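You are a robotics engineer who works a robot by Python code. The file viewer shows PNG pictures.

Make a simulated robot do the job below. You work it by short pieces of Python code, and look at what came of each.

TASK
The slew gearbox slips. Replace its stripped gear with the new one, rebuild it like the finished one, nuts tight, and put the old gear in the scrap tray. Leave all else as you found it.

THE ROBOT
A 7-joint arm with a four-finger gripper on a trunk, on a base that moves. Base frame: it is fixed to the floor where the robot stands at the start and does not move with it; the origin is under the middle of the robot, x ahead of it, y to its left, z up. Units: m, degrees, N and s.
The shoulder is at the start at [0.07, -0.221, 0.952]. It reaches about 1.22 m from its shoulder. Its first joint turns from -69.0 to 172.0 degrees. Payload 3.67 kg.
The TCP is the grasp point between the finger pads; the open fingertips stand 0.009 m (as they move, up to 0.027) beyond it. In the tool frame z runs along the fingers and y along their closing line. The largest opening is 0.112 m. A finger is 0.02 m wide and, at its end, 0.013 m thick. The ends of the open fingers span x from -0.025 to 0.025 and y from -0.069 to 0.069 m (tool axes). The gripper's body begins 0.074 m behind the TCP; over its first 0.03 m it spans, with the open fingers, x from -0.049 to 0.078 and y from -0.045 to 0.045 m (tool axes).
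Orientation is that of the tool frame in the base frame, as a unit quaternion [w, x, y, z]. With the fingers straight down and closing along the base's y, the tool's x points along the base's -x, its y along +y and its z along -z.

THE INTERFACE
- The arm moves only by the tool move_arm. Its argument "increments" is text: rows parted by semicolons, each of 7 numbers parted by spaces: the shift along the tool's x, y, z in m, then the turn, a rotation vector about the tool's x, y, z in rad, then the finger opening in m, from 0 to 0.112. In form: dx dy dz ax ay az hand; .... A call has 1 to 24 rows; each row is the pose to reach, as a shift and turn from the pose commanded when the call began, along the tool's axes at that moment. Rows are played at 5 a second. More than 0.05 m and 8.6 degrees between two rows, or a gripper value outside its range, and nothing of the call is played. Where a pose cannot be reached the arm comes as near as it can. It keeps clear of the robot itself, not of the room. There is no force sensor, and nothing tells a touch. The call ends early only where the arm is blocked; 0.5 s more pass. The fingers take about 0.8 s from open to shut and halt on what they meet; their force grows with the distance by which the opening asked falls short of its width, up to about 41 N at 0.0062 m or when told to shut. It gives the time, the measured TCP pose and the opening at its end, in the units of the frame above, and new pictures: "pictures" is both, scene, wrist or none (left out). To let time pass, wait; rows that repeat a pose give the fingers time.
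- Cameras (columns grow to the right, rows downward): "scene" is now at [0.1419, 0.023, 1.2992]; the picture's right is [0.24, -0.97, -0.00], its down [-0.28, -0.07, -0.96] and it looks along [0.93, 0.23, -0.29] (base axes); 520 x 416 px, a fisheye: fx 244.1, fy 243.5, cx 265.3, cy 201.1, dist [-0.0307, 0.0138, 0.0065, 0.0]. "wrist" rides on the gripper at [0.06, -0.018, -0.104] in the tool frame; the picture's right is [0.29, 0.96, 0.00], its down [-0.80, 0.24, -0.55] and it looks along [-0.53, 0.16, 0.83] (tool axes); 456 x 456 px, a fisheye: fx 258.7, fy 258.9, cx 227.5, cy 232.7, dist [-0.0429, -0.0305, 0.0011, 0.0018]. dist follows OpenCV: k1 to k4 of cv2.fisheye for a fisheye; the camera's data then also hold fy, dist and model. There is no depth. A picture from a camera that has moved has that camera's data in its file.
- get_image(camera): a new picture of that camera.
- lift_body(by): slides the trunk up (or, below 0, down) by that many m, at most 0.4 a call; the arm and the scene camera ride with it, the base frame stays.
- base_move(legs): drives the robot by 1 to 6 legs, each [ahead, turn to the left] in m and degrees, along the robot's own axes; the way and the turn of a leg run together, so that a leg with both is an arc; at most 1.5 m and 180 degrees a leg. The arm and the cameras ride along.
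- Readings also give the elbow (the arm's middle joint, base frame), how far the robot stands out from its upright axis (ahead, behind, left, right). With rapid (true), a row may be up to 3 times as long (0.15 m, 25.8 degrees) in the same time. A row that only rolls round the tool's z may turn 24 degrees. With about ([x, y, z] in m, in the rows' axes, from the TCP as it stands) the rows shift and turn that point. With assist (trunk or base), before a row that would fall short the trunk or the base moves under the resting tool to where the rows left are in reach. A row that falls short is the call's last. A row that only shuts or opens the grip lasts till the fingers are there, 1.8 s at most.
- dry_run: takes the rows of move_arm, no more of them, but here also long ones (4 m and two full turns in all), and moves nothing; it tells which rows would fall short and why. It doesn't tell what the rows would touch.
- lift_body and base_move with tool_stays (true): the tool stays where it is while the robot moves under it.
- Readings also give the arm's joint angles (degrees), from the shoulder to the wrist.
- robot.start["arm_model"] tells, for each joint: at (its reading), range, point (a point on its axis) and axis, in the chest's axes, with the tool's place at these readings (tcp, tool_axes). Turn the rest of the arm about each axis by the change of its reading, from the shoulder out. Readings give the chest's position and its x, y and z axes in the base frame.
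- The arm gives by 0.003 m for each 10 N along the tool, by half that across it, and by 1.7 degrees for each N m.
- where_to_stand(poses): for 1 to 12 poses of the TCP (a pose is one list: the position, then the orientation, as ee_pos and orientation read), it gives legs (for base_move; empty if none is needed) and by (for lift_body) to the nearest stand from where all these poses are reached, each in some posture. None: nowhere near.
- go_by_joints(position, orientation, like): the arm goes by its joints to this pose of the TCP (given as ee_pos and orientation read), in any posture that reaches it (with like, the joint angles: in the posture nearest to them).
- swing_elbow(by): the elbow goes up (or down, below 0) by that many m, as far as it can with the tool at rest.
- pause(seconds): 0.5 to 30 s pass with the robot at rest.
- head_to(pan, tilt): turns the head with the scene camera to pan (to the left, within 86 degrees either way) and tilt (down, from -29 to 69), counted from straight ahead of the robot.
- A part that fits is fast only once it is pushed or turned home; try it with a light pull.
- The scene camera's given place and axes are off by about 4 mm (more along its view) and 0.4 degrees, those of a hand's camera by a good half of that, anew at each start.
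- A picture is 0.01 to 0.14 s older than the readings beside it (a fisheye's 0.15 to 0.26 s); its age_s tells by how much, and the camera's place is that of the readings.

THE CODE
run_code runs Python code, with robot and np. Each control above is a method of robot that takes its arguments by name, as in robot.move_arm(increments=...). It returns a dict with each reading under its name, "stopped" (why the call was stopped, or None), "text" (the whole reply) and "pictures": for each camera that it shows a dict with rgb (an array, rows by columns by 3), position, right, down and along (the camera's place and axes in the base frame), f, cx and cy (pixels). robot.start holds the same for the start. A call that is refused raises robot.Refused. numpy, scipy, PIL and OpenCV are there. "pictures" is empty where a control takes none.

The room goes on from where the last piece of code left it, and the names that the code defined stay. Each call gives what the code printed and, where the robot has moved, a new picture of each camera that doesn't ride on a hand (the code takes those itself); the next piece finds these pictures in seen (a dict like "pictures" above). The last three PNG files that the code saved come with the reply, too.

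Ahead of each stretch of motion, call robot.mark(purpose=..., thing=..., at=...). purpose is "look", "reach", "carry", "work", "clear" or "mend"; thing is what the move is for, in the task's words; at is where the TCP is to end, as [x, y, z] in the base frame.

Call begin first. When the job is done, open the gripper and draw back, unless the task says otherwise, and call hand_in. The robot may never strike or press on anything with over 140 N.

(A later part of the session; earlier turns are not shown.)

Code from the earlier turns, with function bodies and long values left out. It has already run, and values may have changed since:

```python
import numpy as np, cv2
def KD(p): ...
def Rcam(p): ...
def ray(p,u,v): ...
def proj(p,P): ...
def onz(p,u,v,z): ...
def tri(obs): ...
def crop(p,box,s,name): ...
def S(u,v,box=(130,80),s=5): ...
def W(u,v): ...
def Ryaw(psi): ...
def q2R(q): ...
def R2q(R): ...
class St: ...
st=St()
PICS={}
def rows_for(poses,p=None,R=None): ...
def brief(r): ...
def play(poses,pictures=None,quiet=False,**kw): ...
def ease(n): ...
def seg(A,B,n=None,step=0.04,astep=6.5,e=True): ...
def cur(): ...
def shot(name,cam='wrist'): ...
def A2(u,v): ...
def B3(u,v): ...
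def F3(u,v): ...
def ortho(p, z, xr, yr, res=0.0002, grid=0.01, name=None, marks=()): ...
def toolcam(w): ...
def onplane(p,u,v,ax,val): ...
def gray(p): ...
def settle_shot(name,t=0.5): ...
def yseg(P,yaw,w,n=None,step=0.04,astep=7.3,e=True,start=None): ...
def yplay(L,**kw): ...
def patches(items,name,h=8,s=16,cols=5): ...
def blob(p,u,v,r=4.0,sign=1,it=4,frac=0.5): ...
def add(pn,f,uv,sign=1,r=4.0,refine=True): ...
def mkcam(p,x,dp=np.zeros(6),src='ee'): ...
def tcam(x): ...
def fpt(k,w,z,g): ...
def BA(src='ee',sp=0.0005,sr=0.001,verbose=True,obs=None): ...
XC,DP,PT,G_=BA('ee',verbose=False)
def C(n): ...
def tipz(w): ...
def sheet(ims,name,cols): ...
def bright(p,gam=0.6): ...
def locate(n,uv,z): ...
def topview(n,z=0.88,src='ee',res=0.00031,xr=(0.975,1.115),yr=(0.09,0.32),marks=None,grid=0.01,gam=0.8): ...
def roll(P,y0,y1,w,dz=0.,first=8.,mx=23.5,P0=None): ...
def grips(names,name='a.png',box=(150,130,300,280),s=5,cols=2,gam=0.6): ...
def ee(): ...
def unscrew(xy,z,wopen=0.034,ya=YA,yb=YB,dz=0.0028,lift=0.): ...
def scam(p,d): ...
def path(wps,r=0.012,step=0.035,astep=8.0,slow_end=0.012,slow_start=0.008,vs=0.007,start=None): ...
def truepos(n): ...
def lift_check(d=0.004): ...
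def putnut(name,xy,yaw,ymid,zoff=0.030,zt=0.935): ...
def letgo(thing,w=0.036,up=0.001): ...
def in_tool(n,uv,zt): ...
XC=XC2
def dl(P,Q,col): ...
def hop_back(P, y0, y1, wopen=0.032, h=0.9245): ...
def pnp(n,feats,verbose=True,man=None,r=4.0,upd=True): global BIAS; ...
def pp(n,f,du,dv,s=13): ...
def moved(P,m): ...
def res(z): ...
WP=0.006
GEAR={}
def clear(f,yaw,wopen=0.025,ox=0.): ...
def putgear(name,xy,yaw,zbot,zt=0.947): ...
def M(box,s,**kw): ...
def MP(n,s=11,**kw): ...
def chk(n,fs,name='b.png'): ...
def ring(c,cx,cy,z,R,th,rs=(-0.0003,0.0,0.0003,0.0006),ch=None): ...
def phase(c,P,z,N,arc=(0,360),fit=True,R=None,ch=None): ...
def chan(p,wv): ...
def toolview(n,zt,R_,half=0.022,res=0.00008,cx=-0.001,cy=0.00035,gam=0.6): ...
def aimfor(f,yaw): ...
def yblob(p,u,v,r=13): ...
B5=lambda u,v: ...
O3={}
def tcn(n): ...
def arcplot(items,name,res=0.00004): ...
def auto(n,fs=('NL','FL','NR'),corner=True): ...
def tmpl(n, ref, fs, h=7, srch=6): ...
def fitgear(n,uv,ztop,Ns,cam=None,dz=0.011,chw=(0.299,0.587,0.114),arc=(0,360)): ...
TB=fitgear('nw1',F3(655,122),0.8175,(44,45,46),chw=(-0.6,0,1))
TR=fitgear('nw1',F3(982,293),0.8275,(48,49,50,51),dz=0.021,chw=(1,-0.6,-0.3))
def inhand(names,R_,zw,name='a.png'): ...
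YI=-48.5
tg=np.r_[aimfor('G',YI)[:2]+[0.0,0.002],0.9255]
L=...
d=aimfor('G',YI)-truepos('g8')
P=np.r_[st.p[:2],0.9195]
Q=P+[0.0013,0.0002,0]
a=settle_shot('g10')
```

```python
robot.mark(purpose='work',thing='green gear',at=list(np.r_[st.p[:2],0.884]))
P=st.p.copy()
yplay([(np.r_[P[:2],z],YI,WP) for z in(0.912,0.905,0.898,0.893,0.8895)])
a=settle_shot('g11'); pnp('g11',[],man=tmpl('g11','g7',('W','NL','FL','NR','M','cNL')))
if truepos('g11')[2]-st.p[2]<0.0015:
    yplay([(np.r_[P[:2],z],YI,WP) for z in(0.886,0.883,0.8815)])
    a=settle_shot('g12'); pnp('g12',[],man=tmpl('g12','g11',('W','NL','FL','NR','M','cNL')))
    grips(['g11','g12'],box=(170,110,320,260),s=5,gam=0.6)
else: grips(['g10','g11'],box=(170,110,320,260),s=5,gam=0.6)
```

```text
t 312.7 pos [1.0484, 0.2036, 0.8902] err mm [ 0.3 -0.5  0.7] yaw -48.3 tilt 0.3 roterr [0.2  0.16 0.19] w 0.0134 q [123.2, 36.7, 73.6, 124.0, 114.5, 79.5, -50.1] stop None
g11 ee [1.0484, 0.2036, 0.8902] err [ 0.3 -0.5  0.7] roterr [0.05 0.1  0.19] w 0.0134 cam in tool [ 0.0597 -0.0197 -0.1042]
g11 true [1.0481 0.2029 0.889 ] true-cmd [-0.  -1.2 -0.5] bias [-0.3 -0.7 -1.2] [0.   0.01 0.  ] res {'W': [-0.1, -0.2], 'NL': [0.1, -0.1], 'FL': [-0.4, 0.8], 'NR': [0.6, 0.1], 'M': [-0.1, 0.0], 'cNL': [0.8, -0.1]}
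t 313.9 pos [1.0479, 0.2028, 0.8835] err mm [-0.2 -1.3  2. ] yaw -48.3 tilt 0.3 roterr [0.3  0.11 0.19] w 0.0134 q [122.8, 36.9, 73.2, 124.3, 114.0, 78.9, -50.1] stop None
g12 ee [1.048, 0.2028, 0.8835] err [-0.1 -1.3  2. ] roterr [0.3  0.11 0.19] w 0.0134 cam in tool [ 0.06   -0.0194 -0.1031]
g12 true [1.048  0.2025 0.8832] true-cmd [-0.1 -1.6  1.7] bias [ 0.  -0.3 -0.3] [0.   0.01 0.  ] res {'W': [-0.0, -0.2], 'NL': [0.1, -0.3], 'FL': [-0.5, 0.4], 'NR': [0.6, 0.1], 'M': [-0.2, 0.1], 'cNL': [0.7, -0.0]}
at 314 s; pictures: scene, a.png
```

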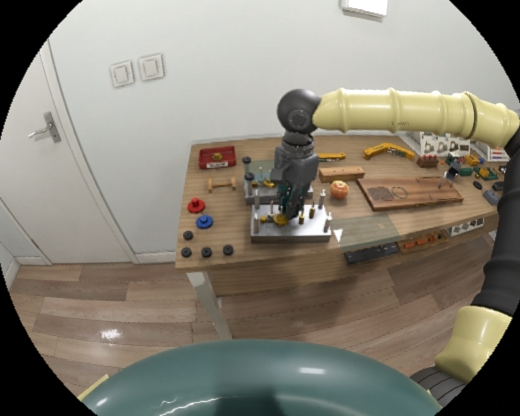

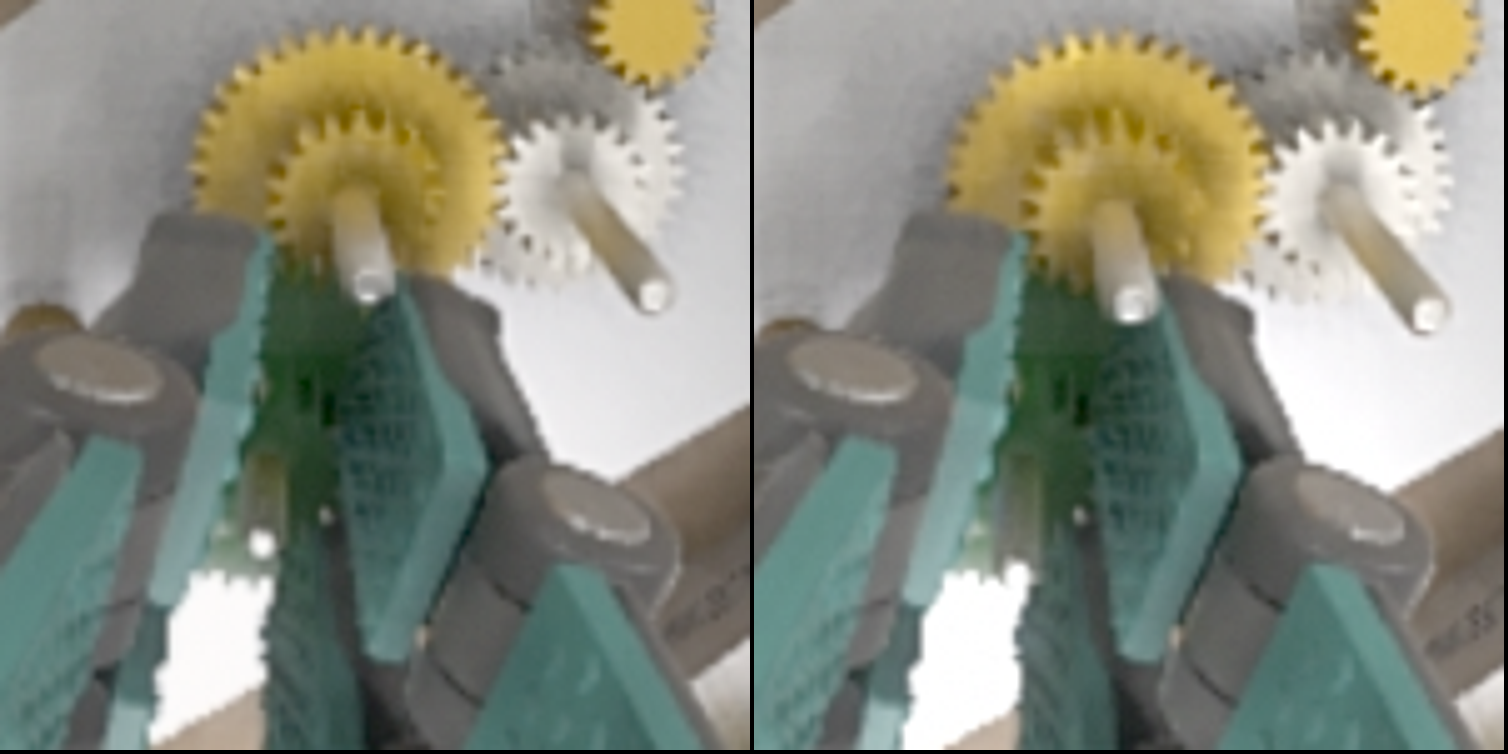

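```python
robot.mark(purpose='clear',thing='green gear',at=list(np.r_[st.p[:2],0.93]))
P=np.r_[st.p[:2],0.8833]
yplay([(P,YI,WP),(P,YI,0.017),(P,YI,0.0225)]+[(np.r_[P[:2],z],y,0.0225) for z,y in((0.886,-47),(0.894,-46),(0.906,-46),(0.92,-46))]+[(np.r_[P[:2],0.933],-45,0.029)])
a=settle_shot('g13'); crop(bright(a,0.8),(130,70,350,250),6,'a.png')
pnp('g13',[],man=tmpl('g13','g7',('W','NL','FL','NR','M','cNL')))
c=C('g13'); ch=chan(a,(-0.5,1,-0.3))
print('G pinion',phase(c,PT['G'],0.865,18,(40,260)),phase(c,PT['G'],0.865,18,(40,260),fit=False),'wheel',phase(c,PT['G'],0.854,40,(-40,170)),'Ypin',phase(c,PT['Y'],0.855,18,(30,250),fit=False))
YB_=-32.
tg=np.r_[GEAR['B']['down'][:2],0.860]
robot.mark(purpose='reach',thing='blue gear',at=list(np.r_[tg[:2],0.835]))
L=path([(np.r_[st.p[:2]+[0,0.01],0.94],st.yaw,0.029),(np.r_[tg[:2],0.935],YB_,0.029),(tg,YB_,0.029)],r=[0.005,0.03],slow_start=0.0,slow_end=0.002,vs=0.01)
print(len(L)); yplay(L)
a=settle_shot('b5'); crop(bright(a,0.8),(130,70,350,250),6,'b.png')
TB=fitgear('b5',proj(mkcam(a,XC),TB),0.8175,(44,),chw=(-0.6,0,1),arc=(-60,170))
```

```text
t 317.0 pos [1.0478, 0.2019, 0.9359] err mm [-0.3 -2.2  2.9] yaw -45.2 tilt 0.1 roterr [ 0.04  0.11 -0.18] w 0.0291 q [125.6, 36.9, 75.9, 121.9, 118.4, 82.8, -54.8] stop None
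g13 ee [1.0478, 0.2019, 0.9358] err [-0.3 -2.2  2.8] roterr [ 0.04  0.11 -0.18] w 0.0291 cam in tool [ 0.0595 -0.0201 -0.1032]
g13 true [1.0488 0.2023 0.9344] true-cmd [ 0.7 -1.8  1.4] bias [ 1.   0.4 -1.4] [-0.    0.01  0.  ] res {'W': [0.2, -0.4], 'NL': [-0.0, 0.1], 'FL': [-0.3, 0.0], 'NR': [0.0, 0.9], 'M': [-0.3, -0.1], 'cNL': [0.5, -0.1]}
G pinion (np.float64(13.063800260925245), np.float64(0.6741910806804068), array([-0.8, -0.2])) (np.float64(15.206796450047282), np.float64(0.3645193573644087), array([0, 0])) wheel (np.float64(6.357125598147799), np.float64(0.6102232575243888), array([-1.2, -1. ])) Ypin (np.float64(5.585254308950505), np.float64(0.5863447930849343), array([0, 0]))
10
t 320.0 pos [1.0445, 0.4272, 0.8612] err mm [-0.5 -0.8  1.2] yaw -32.0 tilt 0.0 roterr [ 0.    0.   -0.05] w 0.0291 q [118.1, 11.0, 77.3, 109.5, 114.4, 75.2, -55.5] stop None
b5 ee [1.0448, 0.4272, 0.8608] err [-0.2 -0.8  0.8] roterr [ 0.    0.   -0.05] w 0.0291 cam in tool [ 0.0604 -0.0201 -0.103 ]
b5 [1.0426 0.4235 0.8175] pinion [7.24 0.47] wheel [(44, np.float64(5.15), np.float64(0.61), np.float64(0.4), np.float64(0.0))]
at 320 s; pictures: scene, a.png, b.png
```

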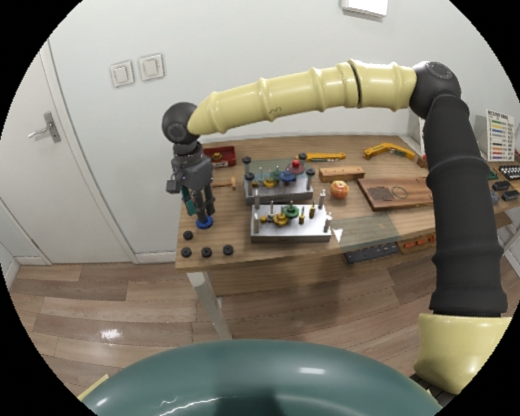

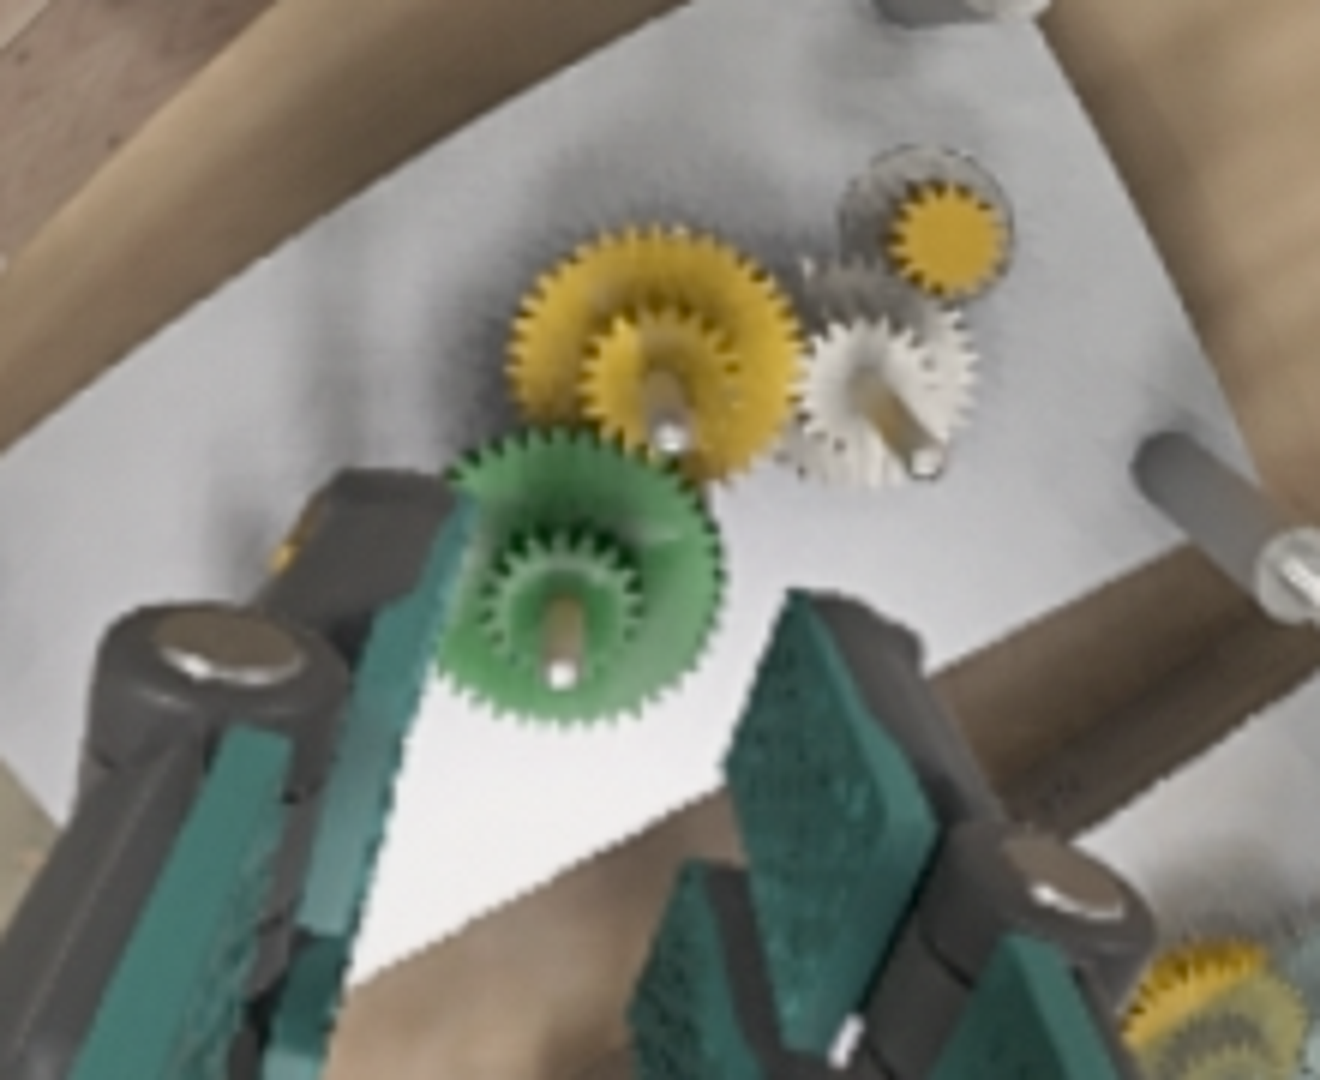

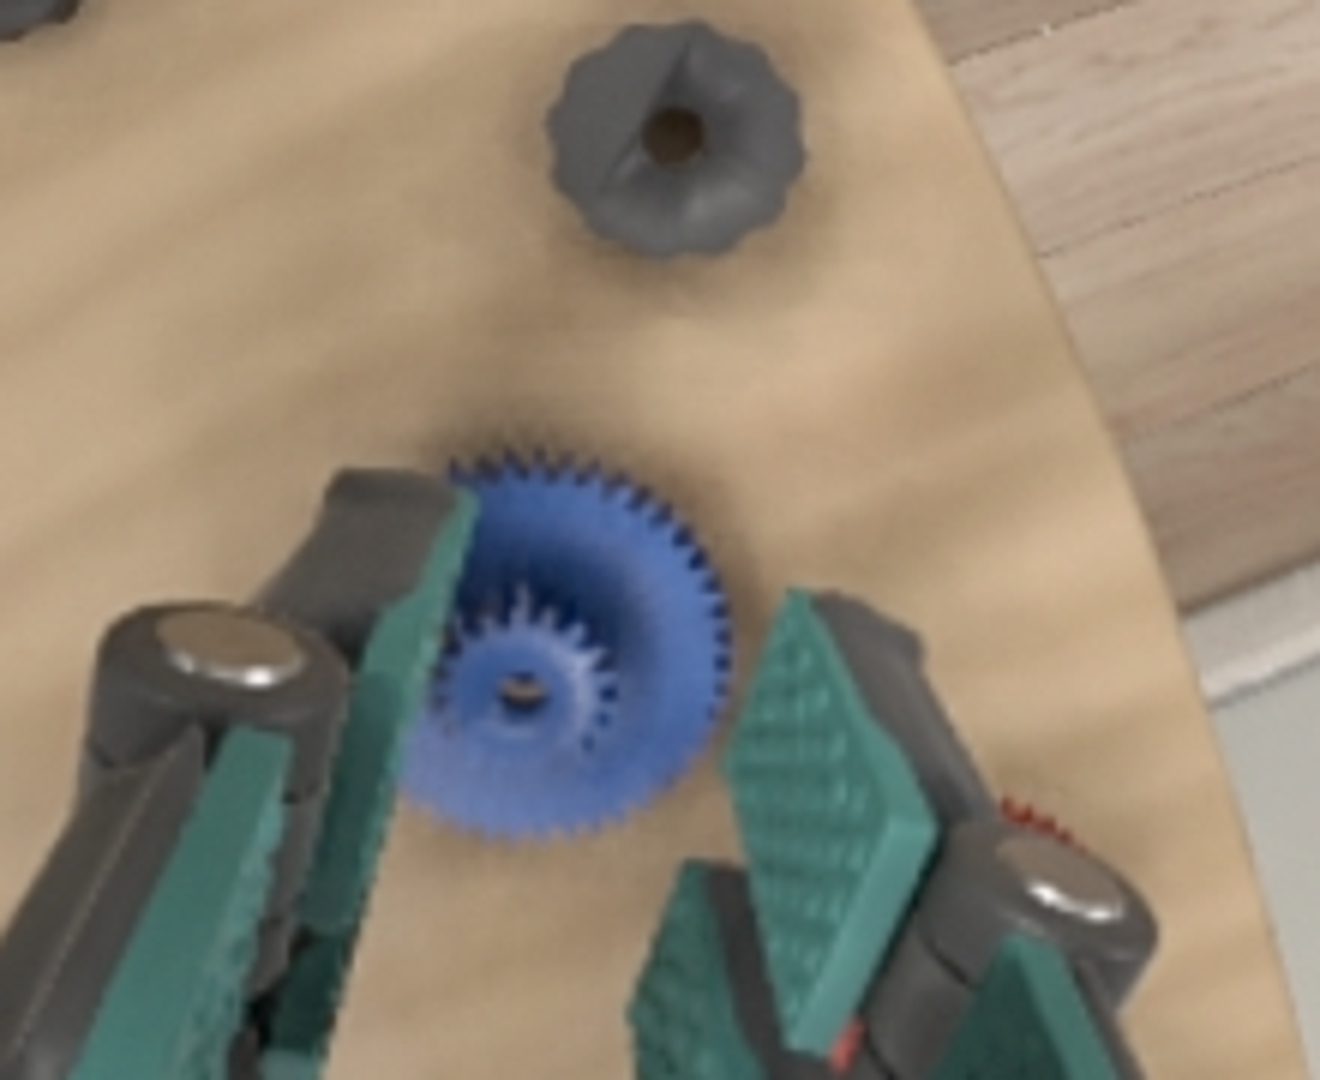

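```python
def gear_off(n,ztop,N,chw,dz=0.011):
    c=mkcam(PICS[n],XC); p=PICS[n]
    uv=blob(p,*proj(c,np.r_[p['guess'][:2],ztop]),r=5,sign=-1); P=onz(c,*uv,ztop); return P-p['ee']
d=TB-ee(); P=np.r_[st.p[:2]+d[:2]*0.85,0.8350]
yplay([(P+[0,0,0.020],YB_,0.029),(P+[0,0,0.009],YB_,0.028),(P,YB_,0.027)])
a=settle_shot('b6'); a['guess']=TB; o=gear_off('b6',0.8175,44,None); print('gear-hand',o*1000, a['eR'].T@o*1000)
sheet([toolview('b6',a['ee'][2]-0.8175,0.010,cx=0,cy=0),toolview('b4',0.8354-0.8175,0.010,cx=0,cy=0)],'a.png',2)
```

```text
t 321.6 pos [1.0432, 0.4234, 0.8349] err mm [ 0.1 -1.4 -0.1] yaw -32.0 tilt 0.0 roterr [ 0.    0.   -0.05] w 0.0271 q [117.0, 10.9, 75.8, 110.6, 112.6, 73.5, -54.6] stop None
b6 ee [1.0432, 0.4233, 0.8349] err [ 0.1 -1.5 -0.1] roterr [ 0.    0.   -0.05] w 0.0271 cam in tool [ 0.0606 -0.0188 -0.1046]
gear-hand [ -0.2737  -0.6814 -17.4   ] [-0.1295 -0.7228 17.4   ]
at 322 s; pictures: scene, a.png
```

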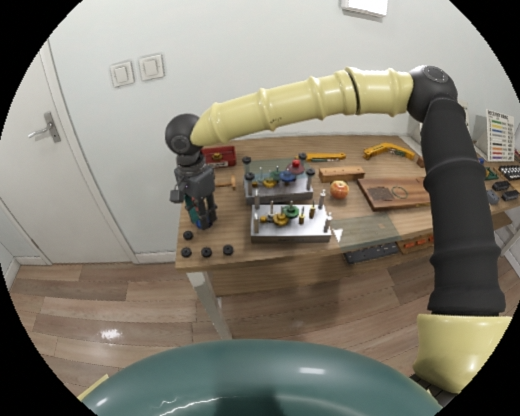

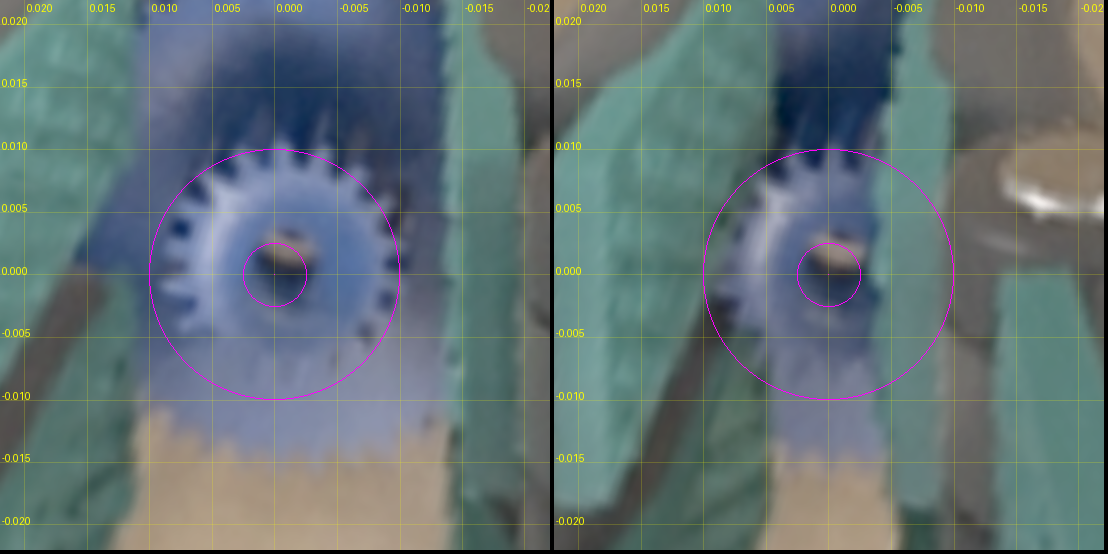

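```python
yplay([(st.p,YB_,0.020),(st.p,YB_,WP)])
a=settle_shot('b7')
YI=-29.8
AIM=GEAR['B']['true'][:2].copy()
tg=np.r_[AIM+[0.0005,0.001],0.9245]
robot.mark(purpose='carry',thing='blue gear',at=list(np.r_[AIM,0.8925]))
L=path([(np.r_[st.p[:2],0.95],st.yaw,WP),(tg+[0,0,0.021],YI,WP),(tg,YI,WP)],r=[0.02,0.012],slow_start=0.005,slow_end=0.002,vs=0.008)
print(len(L)); yplay(L)
a=settle_shot('b8'); crop(bright(a,0.8),(100,30,400,280),5,'a.png')
pnp('b8',[],man=tmpl('b8','b1',('W','Y','NL','FL','NR','M','cNL','cNR')))
print('to go',(AIM-truepos('b8')[:2])*1000)
inhand(['b8','b3','b7'],0.023,0.0285,'b.png')
sheet([toolview(n,0.0175,0.010,cx=0,cy=0) for n in('b8','b3','b2')],'c.png',3)
```

```text
t 323.1 pos [1.0435, 0.4229, 0.8346] err mm [ 0.4 -1.9 -0.4] yaw -32.0 tilt 0.1 roterr [-0.11  0.03 -0.05] w 0.013 q [116.9, 11.0, 75.8, 110.6, 112.6, 73.6, -54.6] stop None
b7 ee [1.0435, 0.4229, 0.8346] err [ 0.4 -1.9 -0.4] roterr [-0.11  0.03 -0.05] w 0.013 cam in tool [ 0.0604 -0.0189 -0.1047]
14
t 326.9 pos [1.0322, 0.1759, 0.9246] err mm [ 1.  -1.7  0.1] yaw -29.8 tilt 0.0 roterr [0.   0.   0.03] w 0.013 q [122.8, 41.0, 78.8, 125.6, 116.3, 85.0, -69.0] stop None
b8 ee [1.0322, 0.1759, 0.9248] err [ 1.  -1.7  0.3] roterr [0.14 0.08 0.03] w 0.013 cam in tool [ 0.0609 -0.02   -0.103 ]
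b8 true [1.0323 0.1753 0.9244] true-cmd [ 1.  -2.3 -0.1] bias [ 0.1 -0.6 -0.4] [-0.01 -0.    0.06] res {'W': [0.1, 0.0], 'Y': [-0.0, -1.4], 'NL': [-0.2, -0.5], 'FL': [0.7, 0.5], 'NR': [0.1, 0.4], 'M': [-0.0, -0.5], 'cNL': [-0.0, 0.1], 'cNR': [-0.0, -0.0]}
to go [-1.5191  1.2907]
at 327 s; pictures: scene, a.png, b.png, c.png
```

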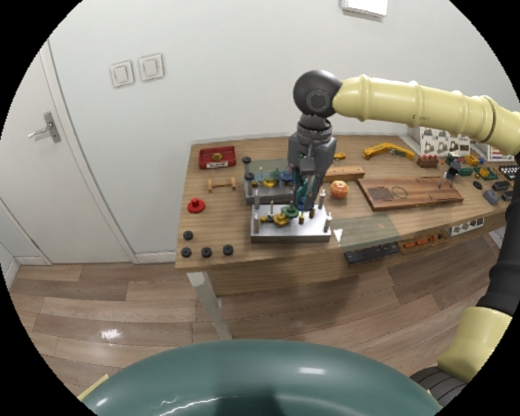

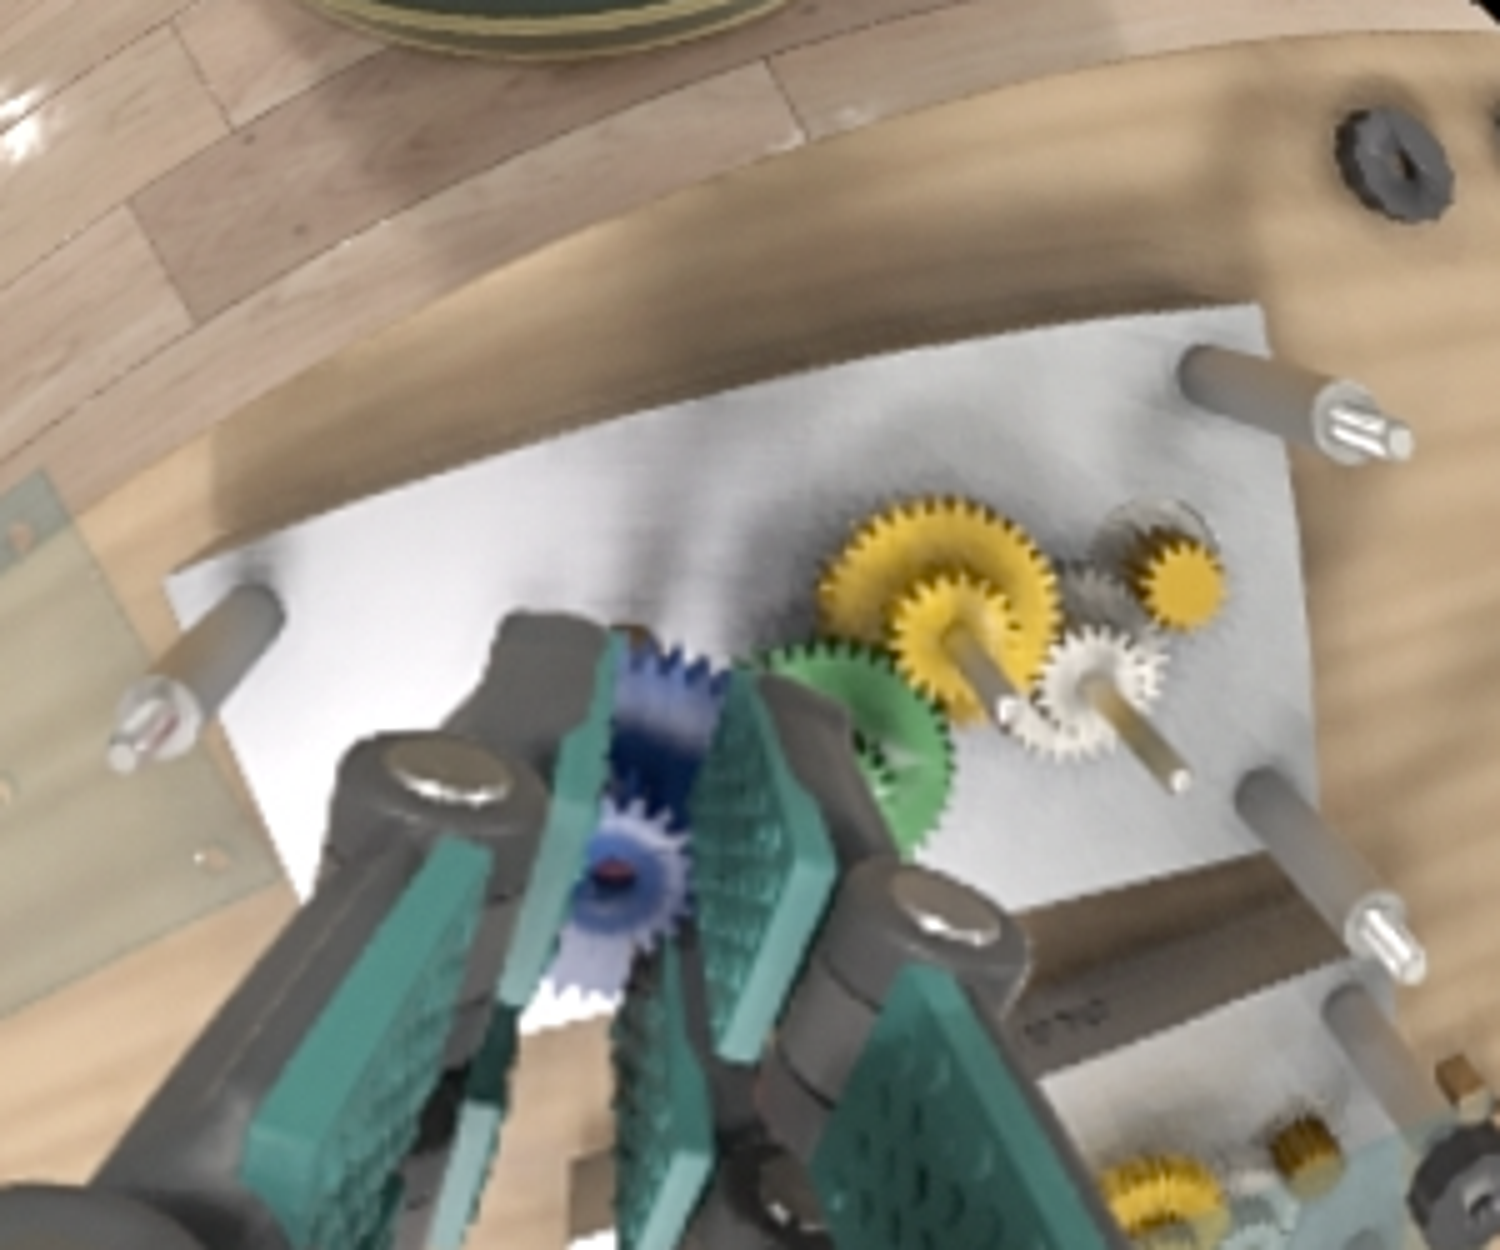

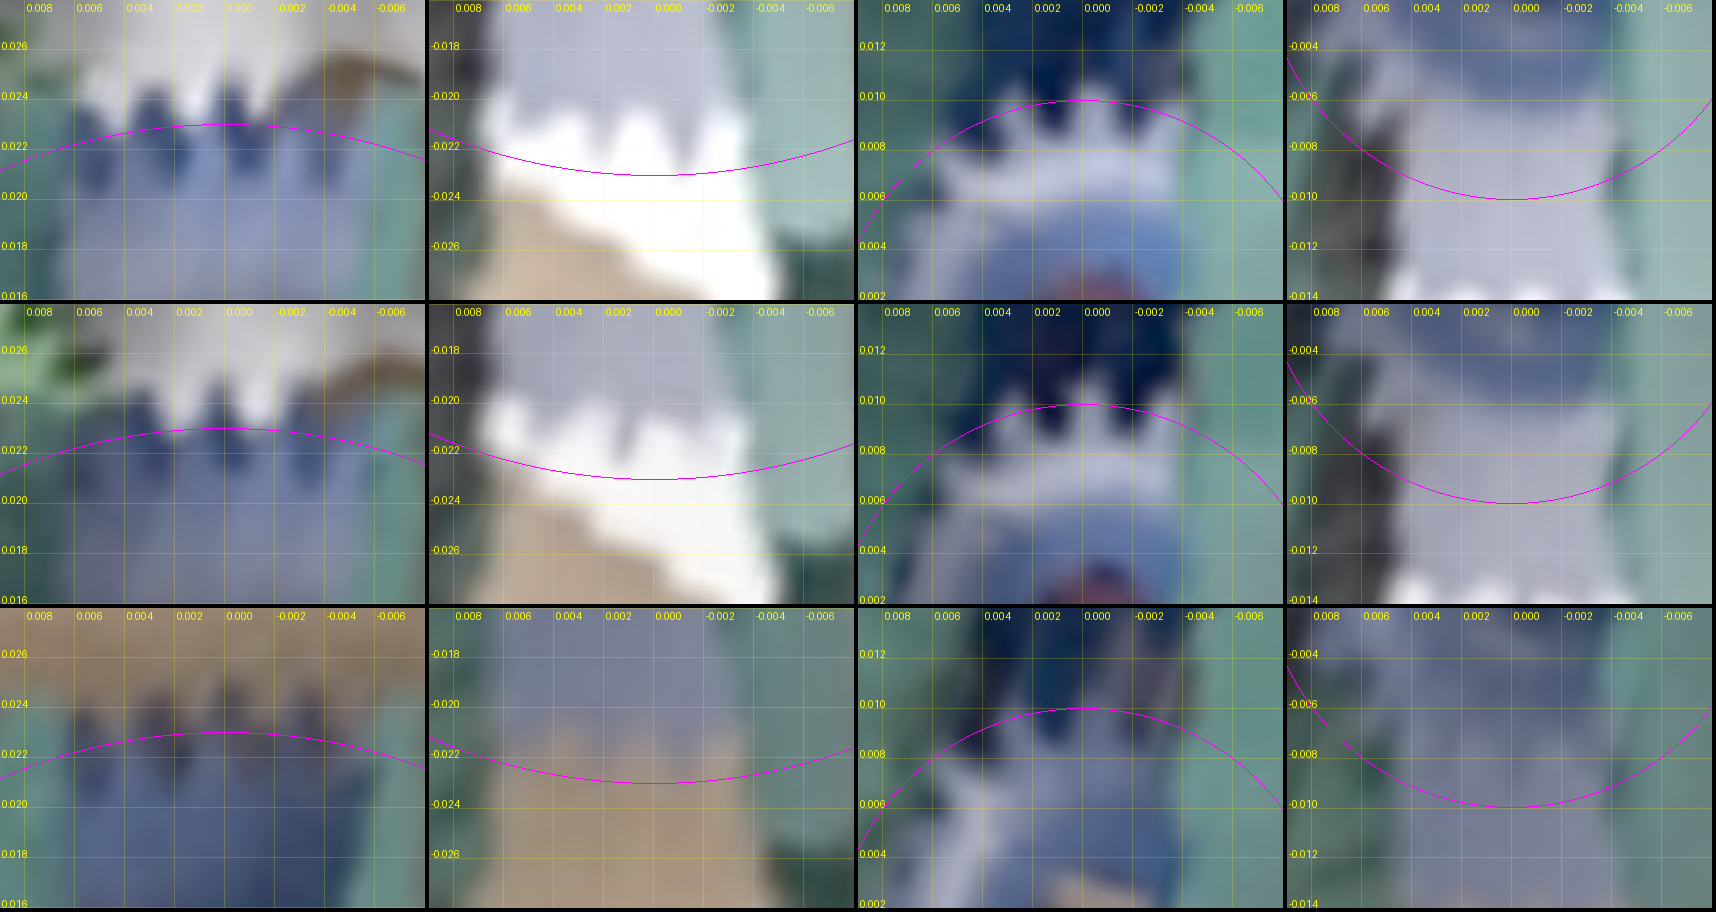

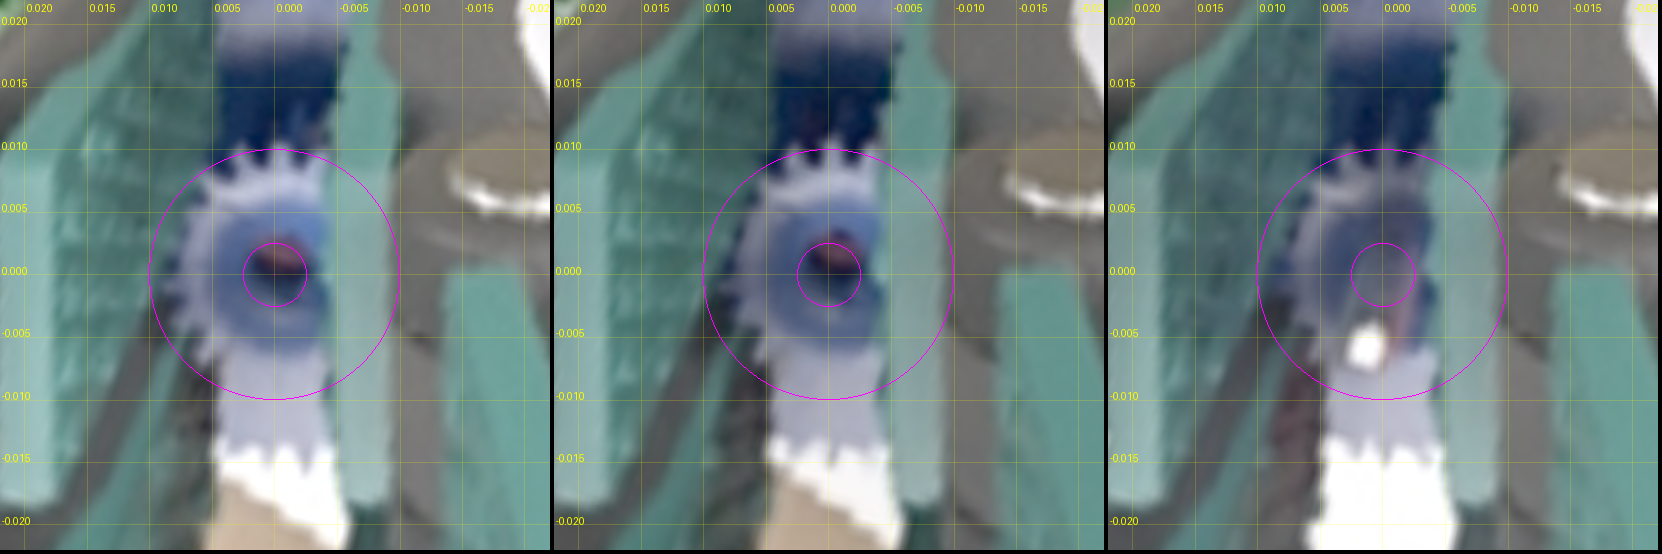

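```python
YI=-31.0
AIM=(PT['B']+Ryaw(YI)@[0.0005,-0.0002,0])[:2]
robot.mark(purpose='work',thing='blue gear',at=list(np.r_[AIM,0.8925]))
FS=('W','NL','FL','NR','M','cNL','cNR')
def where(n,ref,fs=None):
    settle_shot(n); pnp(n,[],man=tmpl(n,ref,fs or FS)); d=AIM-truepos(n)[:2]; over=truepos(n)[2]-st.p[2]
    print('   to go mm',np.round(d*1000,1),'above aim mm %.1f'%(over*1000)); return d,over
d=AIM-truepos('b8')[:2]; xy=st.p[:2]+d*0.9
yplay([(np.r_[xy,z],YI,WP) for z in(0.9225,0.9195,0.9165)])
d,over=where('b9','b8')
grips(['b8','b9'],box=(170,120,300,250),s=6,gam=0.6)
```

```text
t 328.4 pos [1.0316, 0.1767, 0.9179] err mm [ 1.2 -1.8  1.4] yaw -30.9 tilt 0.0 roterr [0.   0.   0.15] w 0.013 q [122.6, 40.9, 78.3, 126.0, 115.7, 84.3, -67.5] stop None
b9 ee [1.0315, 0.1764, 0.9178] err [ 1.1 -2.1  1.3] roterr [ 0.08 -0.14  0.15] w 0.013 cam in tool [ 0.0613 -0.0192 -0.1032]
b9 true [1.0313 0.1766 0.9168] true-cmd [ 1.  -1.9  0.3] bias [-0.2  0.2 -1. ] [ 0.02 -0.    0.  ] res {'W': [-0.2, 0.4], 'NL': [-0.1, -0.2], 'FL': [0.5, 1.1], 'NR': [0.1, 0.1], 'M': [-0.0, -0.4], 'cNL': [0.1, 0.1], 'cNR': [0.1, -0.5]}
   to go mm [-0.1 -0.3] above aim mm 0.3
at 329 s; pictures: scene, a.png
```

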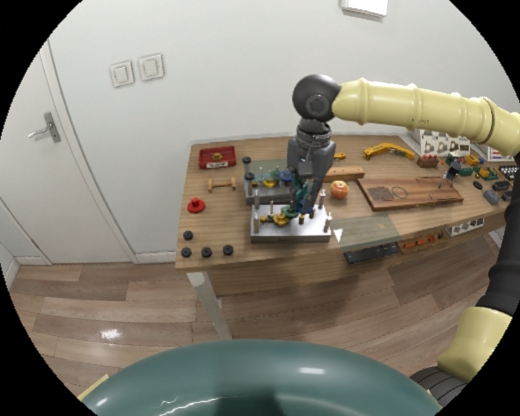

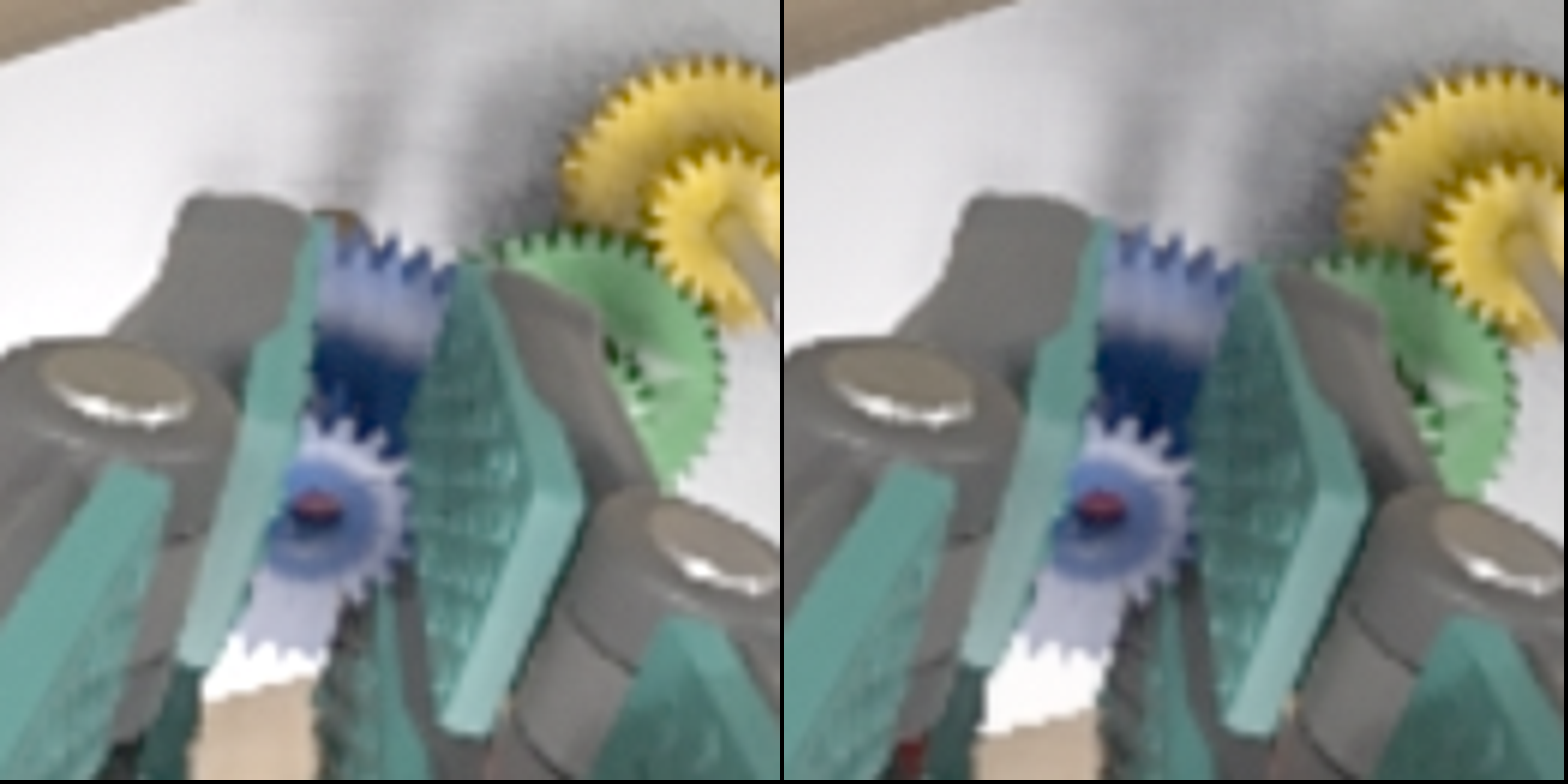

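```python
xy=st.p[:2].copy()
yplay([(np.r_[xy,z],YI,WP) for z in(0.912,0.906,0.901,0.898)])
d,over=where('b10','b8')
if over<0.0015:
    yplay([(np.r_[xy,z],YI,WP) for z in(0.895,0.892,0.890)])
    d,over=where('b11','b10')
    grips(['b10','b11'],box=(170,120,330,260),s=5,gam=0.6)
else: grips(['b9','b10'],box=(170,120,330,260),s=5,gam=0.6)
```

```text
t 329.9 pos [1.0308, 0.1767, 0.8989] err mm [ 0.4 -1.8  0.9] yaw -30.9 tilt 0.3 roterr [ 0.16 -0.28  0.15] w 0.013 q [121.6, 41.0, 77.2, 127.2, 113.6, 82.9, -66.7] stop None
b10 ee [1.0308, 0.1767, 0.8989] err [ 0.4 -1.8  0.9] roterr [ 0.16 -0.28  0.15] w 0.013 cam in tool [ 0.0616 -0.0192 -0.1029]
b10 true [1.0309 0.1767 0.8975] true-cmd [ 0.5 -1.8 -0.5] bias [ 0.1 -0.  -1.4] [ 0.01 -0.01 -0.01] res {'W': [0.1, 0.4], 'NL': [-0.1, -0.0], 'FL': [0.3, 1.3], 'NR': [-0.0, -0.0], 'M': [-0.1, -0.2], 'cNL': [-0.1, 0.2], 'cNR': [0.1, -0.4]}
   to go mm [ 0.4 -0.4] above aim mm -0.5
t 331.2 pos [1.0302, 0.1771, 0.8914] err mm [-0.2 -1.4  1.4] yaw -30.9 tilt 0.2 roterr [-0.06 -0.22  0.15] w 0.013 q [121.2, 40.9, 76.8, 127.3, 113.2, 82.5, -66.6] stop None
b11 ee [1.0302, 0.1771, 0.8914] err [-0.2 -1.4  1.4] roterr [-0.06 -0.22  0.15] w 0.013 cam in tool [ 0.0602 -0.0195 -0.1041]
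b11 true [1.0312 0.1769 0.8915] true-cmd [ 0.8 -1.6  1.5] bias [ 1.  -0.2  0.1] [ 0.02 -0.   -0.01] res {'W': [0.0, 0.3], 'NL': [-0.2, 0.0], 'FL': [0.2, 1.4], 'NR': [-0.0, 0.0], 'M': [-0.0, -0.3], 'cNL': [0.0, 0.1], 'cNR': [0.0, -0.5]}
   to go mm [ 0.1 -0.6] above aim mm 1.5
at 332 s; pictures: scene, a.png
```

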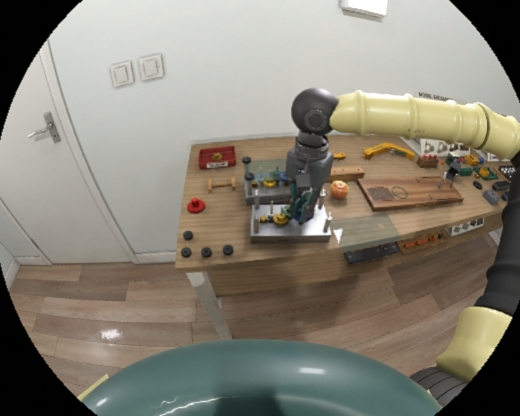

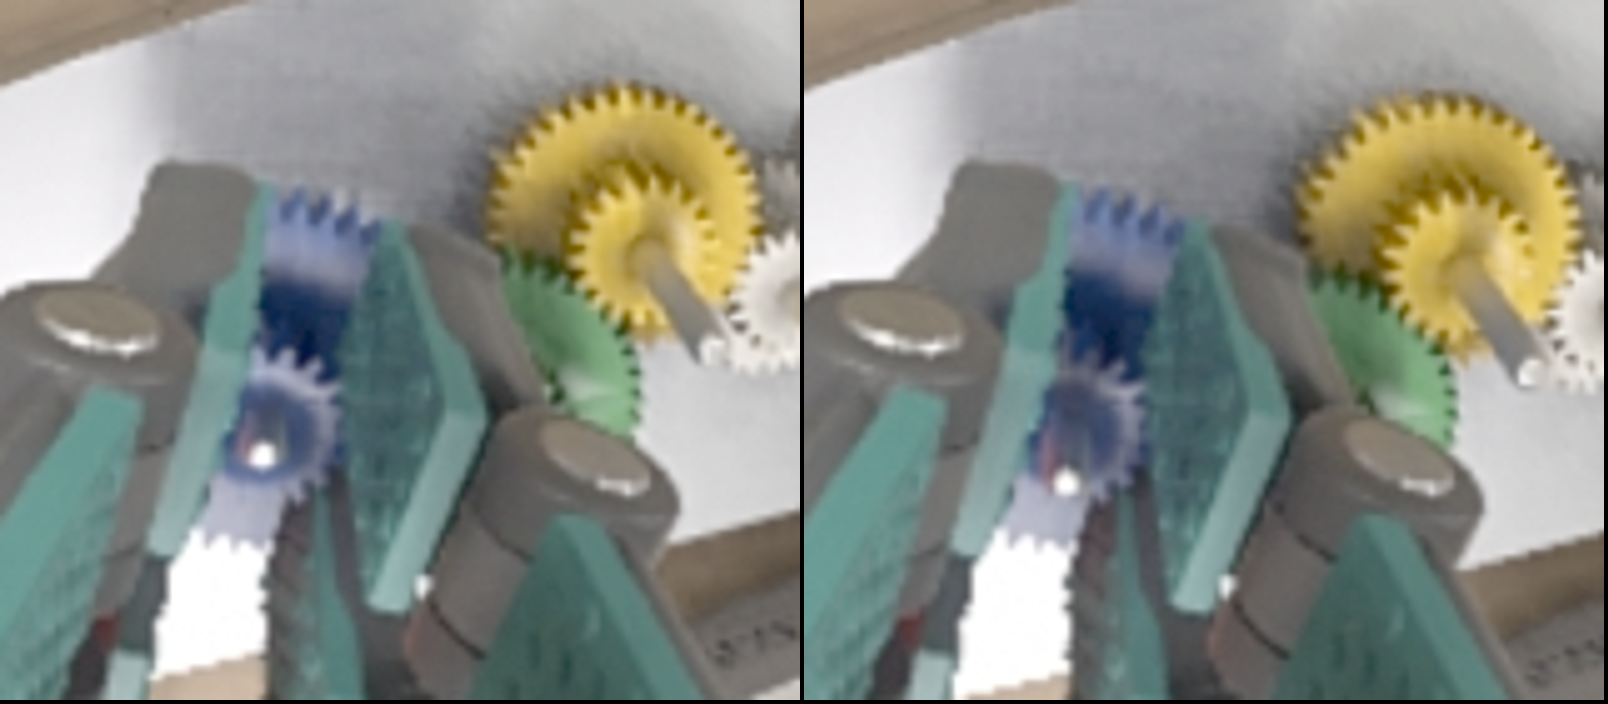

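```python
robot.mark(purpose='clear',thing='blue gear',at=list(np.r_[st.p[:2],0.93]))
P=np.r_[st.p[:2],0.8917]
yplay([(P,YI,WP),(P,YI,0.018),(P,YI,0.024)]+[(np.r_[P[:2],z],YI,0.024) for z in(0.895,0.904,0.917)]+[(np.r_[P[:2]+[0.004,0],0.932],-36,0.030)])
a=settle_shot('b12'); crop(bright(a,0.8),(130,70,380,270),5,'a.png')
pnp('b12',[],man=tmpl('b12','b8',FS))
c=C('b12'); ch=chan(a,(-0.6,0,1))
print('B pinion',phase(c,PT['B'],0.875,18,(40,260)),phase(c,PT['B'],0.875,18,(0,360)),'wheel',phase(c,PT['B'],0.864,44,(90,180)))
YR=-52.
tg=np.r_[TR[:2]+[0,0.001],0.868]
robot.mark(purpose='reach',thing='red gear',at=list(np.r_[tg[:2],0.841]))
L=path([(np.r_[st.p[:2]+[0.002,0.01],0.94],st.yaw,0.030),(np.r_[tg[:2],0.94],YR,0.030),(tg,YR,0.030)],r=[0.005,0.03],slow_start=0.0,slow_end=0.002,vs=0.01)
print(len(L)); yplay(L)
a=settle_shot('r5'); crop(bright(a,0.8),(130,70,350,250),6,'b.png')
TR=fitgear('r5',proj(mkcam(a,XC),TR),0.8275,(50,),dz=0.021,chw=(1,-0.6,-0.3),arc=(-60,170))
```

```text
t 334.3 pos [1.0348, 0.1776, 0.9302] err mm [ 0.4 -0.9 -1.8] yaw -36.1 tilt 0.4 roterr [-0.    0.36 -0.11] w 0.0304 q [124.1, 40.6, 77.8, 124.8, 117.3, 84.6, -63.4] stop None
b12 ee [1.0347, 0.1776, 0.9301] err [ 0.3 -0.9 -1.9] roterr [ 0.18  0.18 -0.  ] w 0.0304 cam in tool [ 0.0609 -0.0195 -0.1038]
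b12 true [1.0351 0.1769 0.9302] true-cmd [ 0.7 -1.6 -1.8] bias [ 0.4 -0.7  0.1] [ 0.02 -0.01 -0.01] res {'W': [-0.0, 0.1], 'NL': [-0.0, -0.2], 'FL': [0.4, 0.5], 'NR': [-0.1, 0.0], 'M': [-0.4, -0.5], 'cNL': [0.1, 0.3], 'cNR': [0.2, -0.1]}
B pinion (np.float64(10.181229522019606), np.float64(0.6697374307064184), array([-1. ,  0.6])) (np.float64(11.118185823868233), np.float64(0.5089972049892726), array([-0.8,  0.8])) wheel (np.float64(0.10094264916199834), np.float64(0.6624600860313573), array([-0.4,  0.4]))
12
t 337.7 pos [1.0999, 0.4636, 0.8685] err mm [-0.1 -0.7  0.5] yaw -52.3 tilt 0.1 roterr [ 0.05  0.1  -0.31] w 0.0304 q [118.3, 6.6, 75.4, 99.3, 116.9, 75.9, -41.9] stop None
r5 ee [1.0999, 0.4636, 0.8686] err [-0.1 -0.7  0.6] roterr [ 0.05  0.1  -0.31] w 0.0304 cam in tool [ 0.0601 -0.0214 -0.1047]
r5 [1.1002 0.461  0.8275] pinion [3.69 0.35] wheel [(50, np.float64(4.65), np.float64(0.42), np.float64(0.2), np.float64(0.6))]
at 338 s; pictures: scene, a.png, b.png
```

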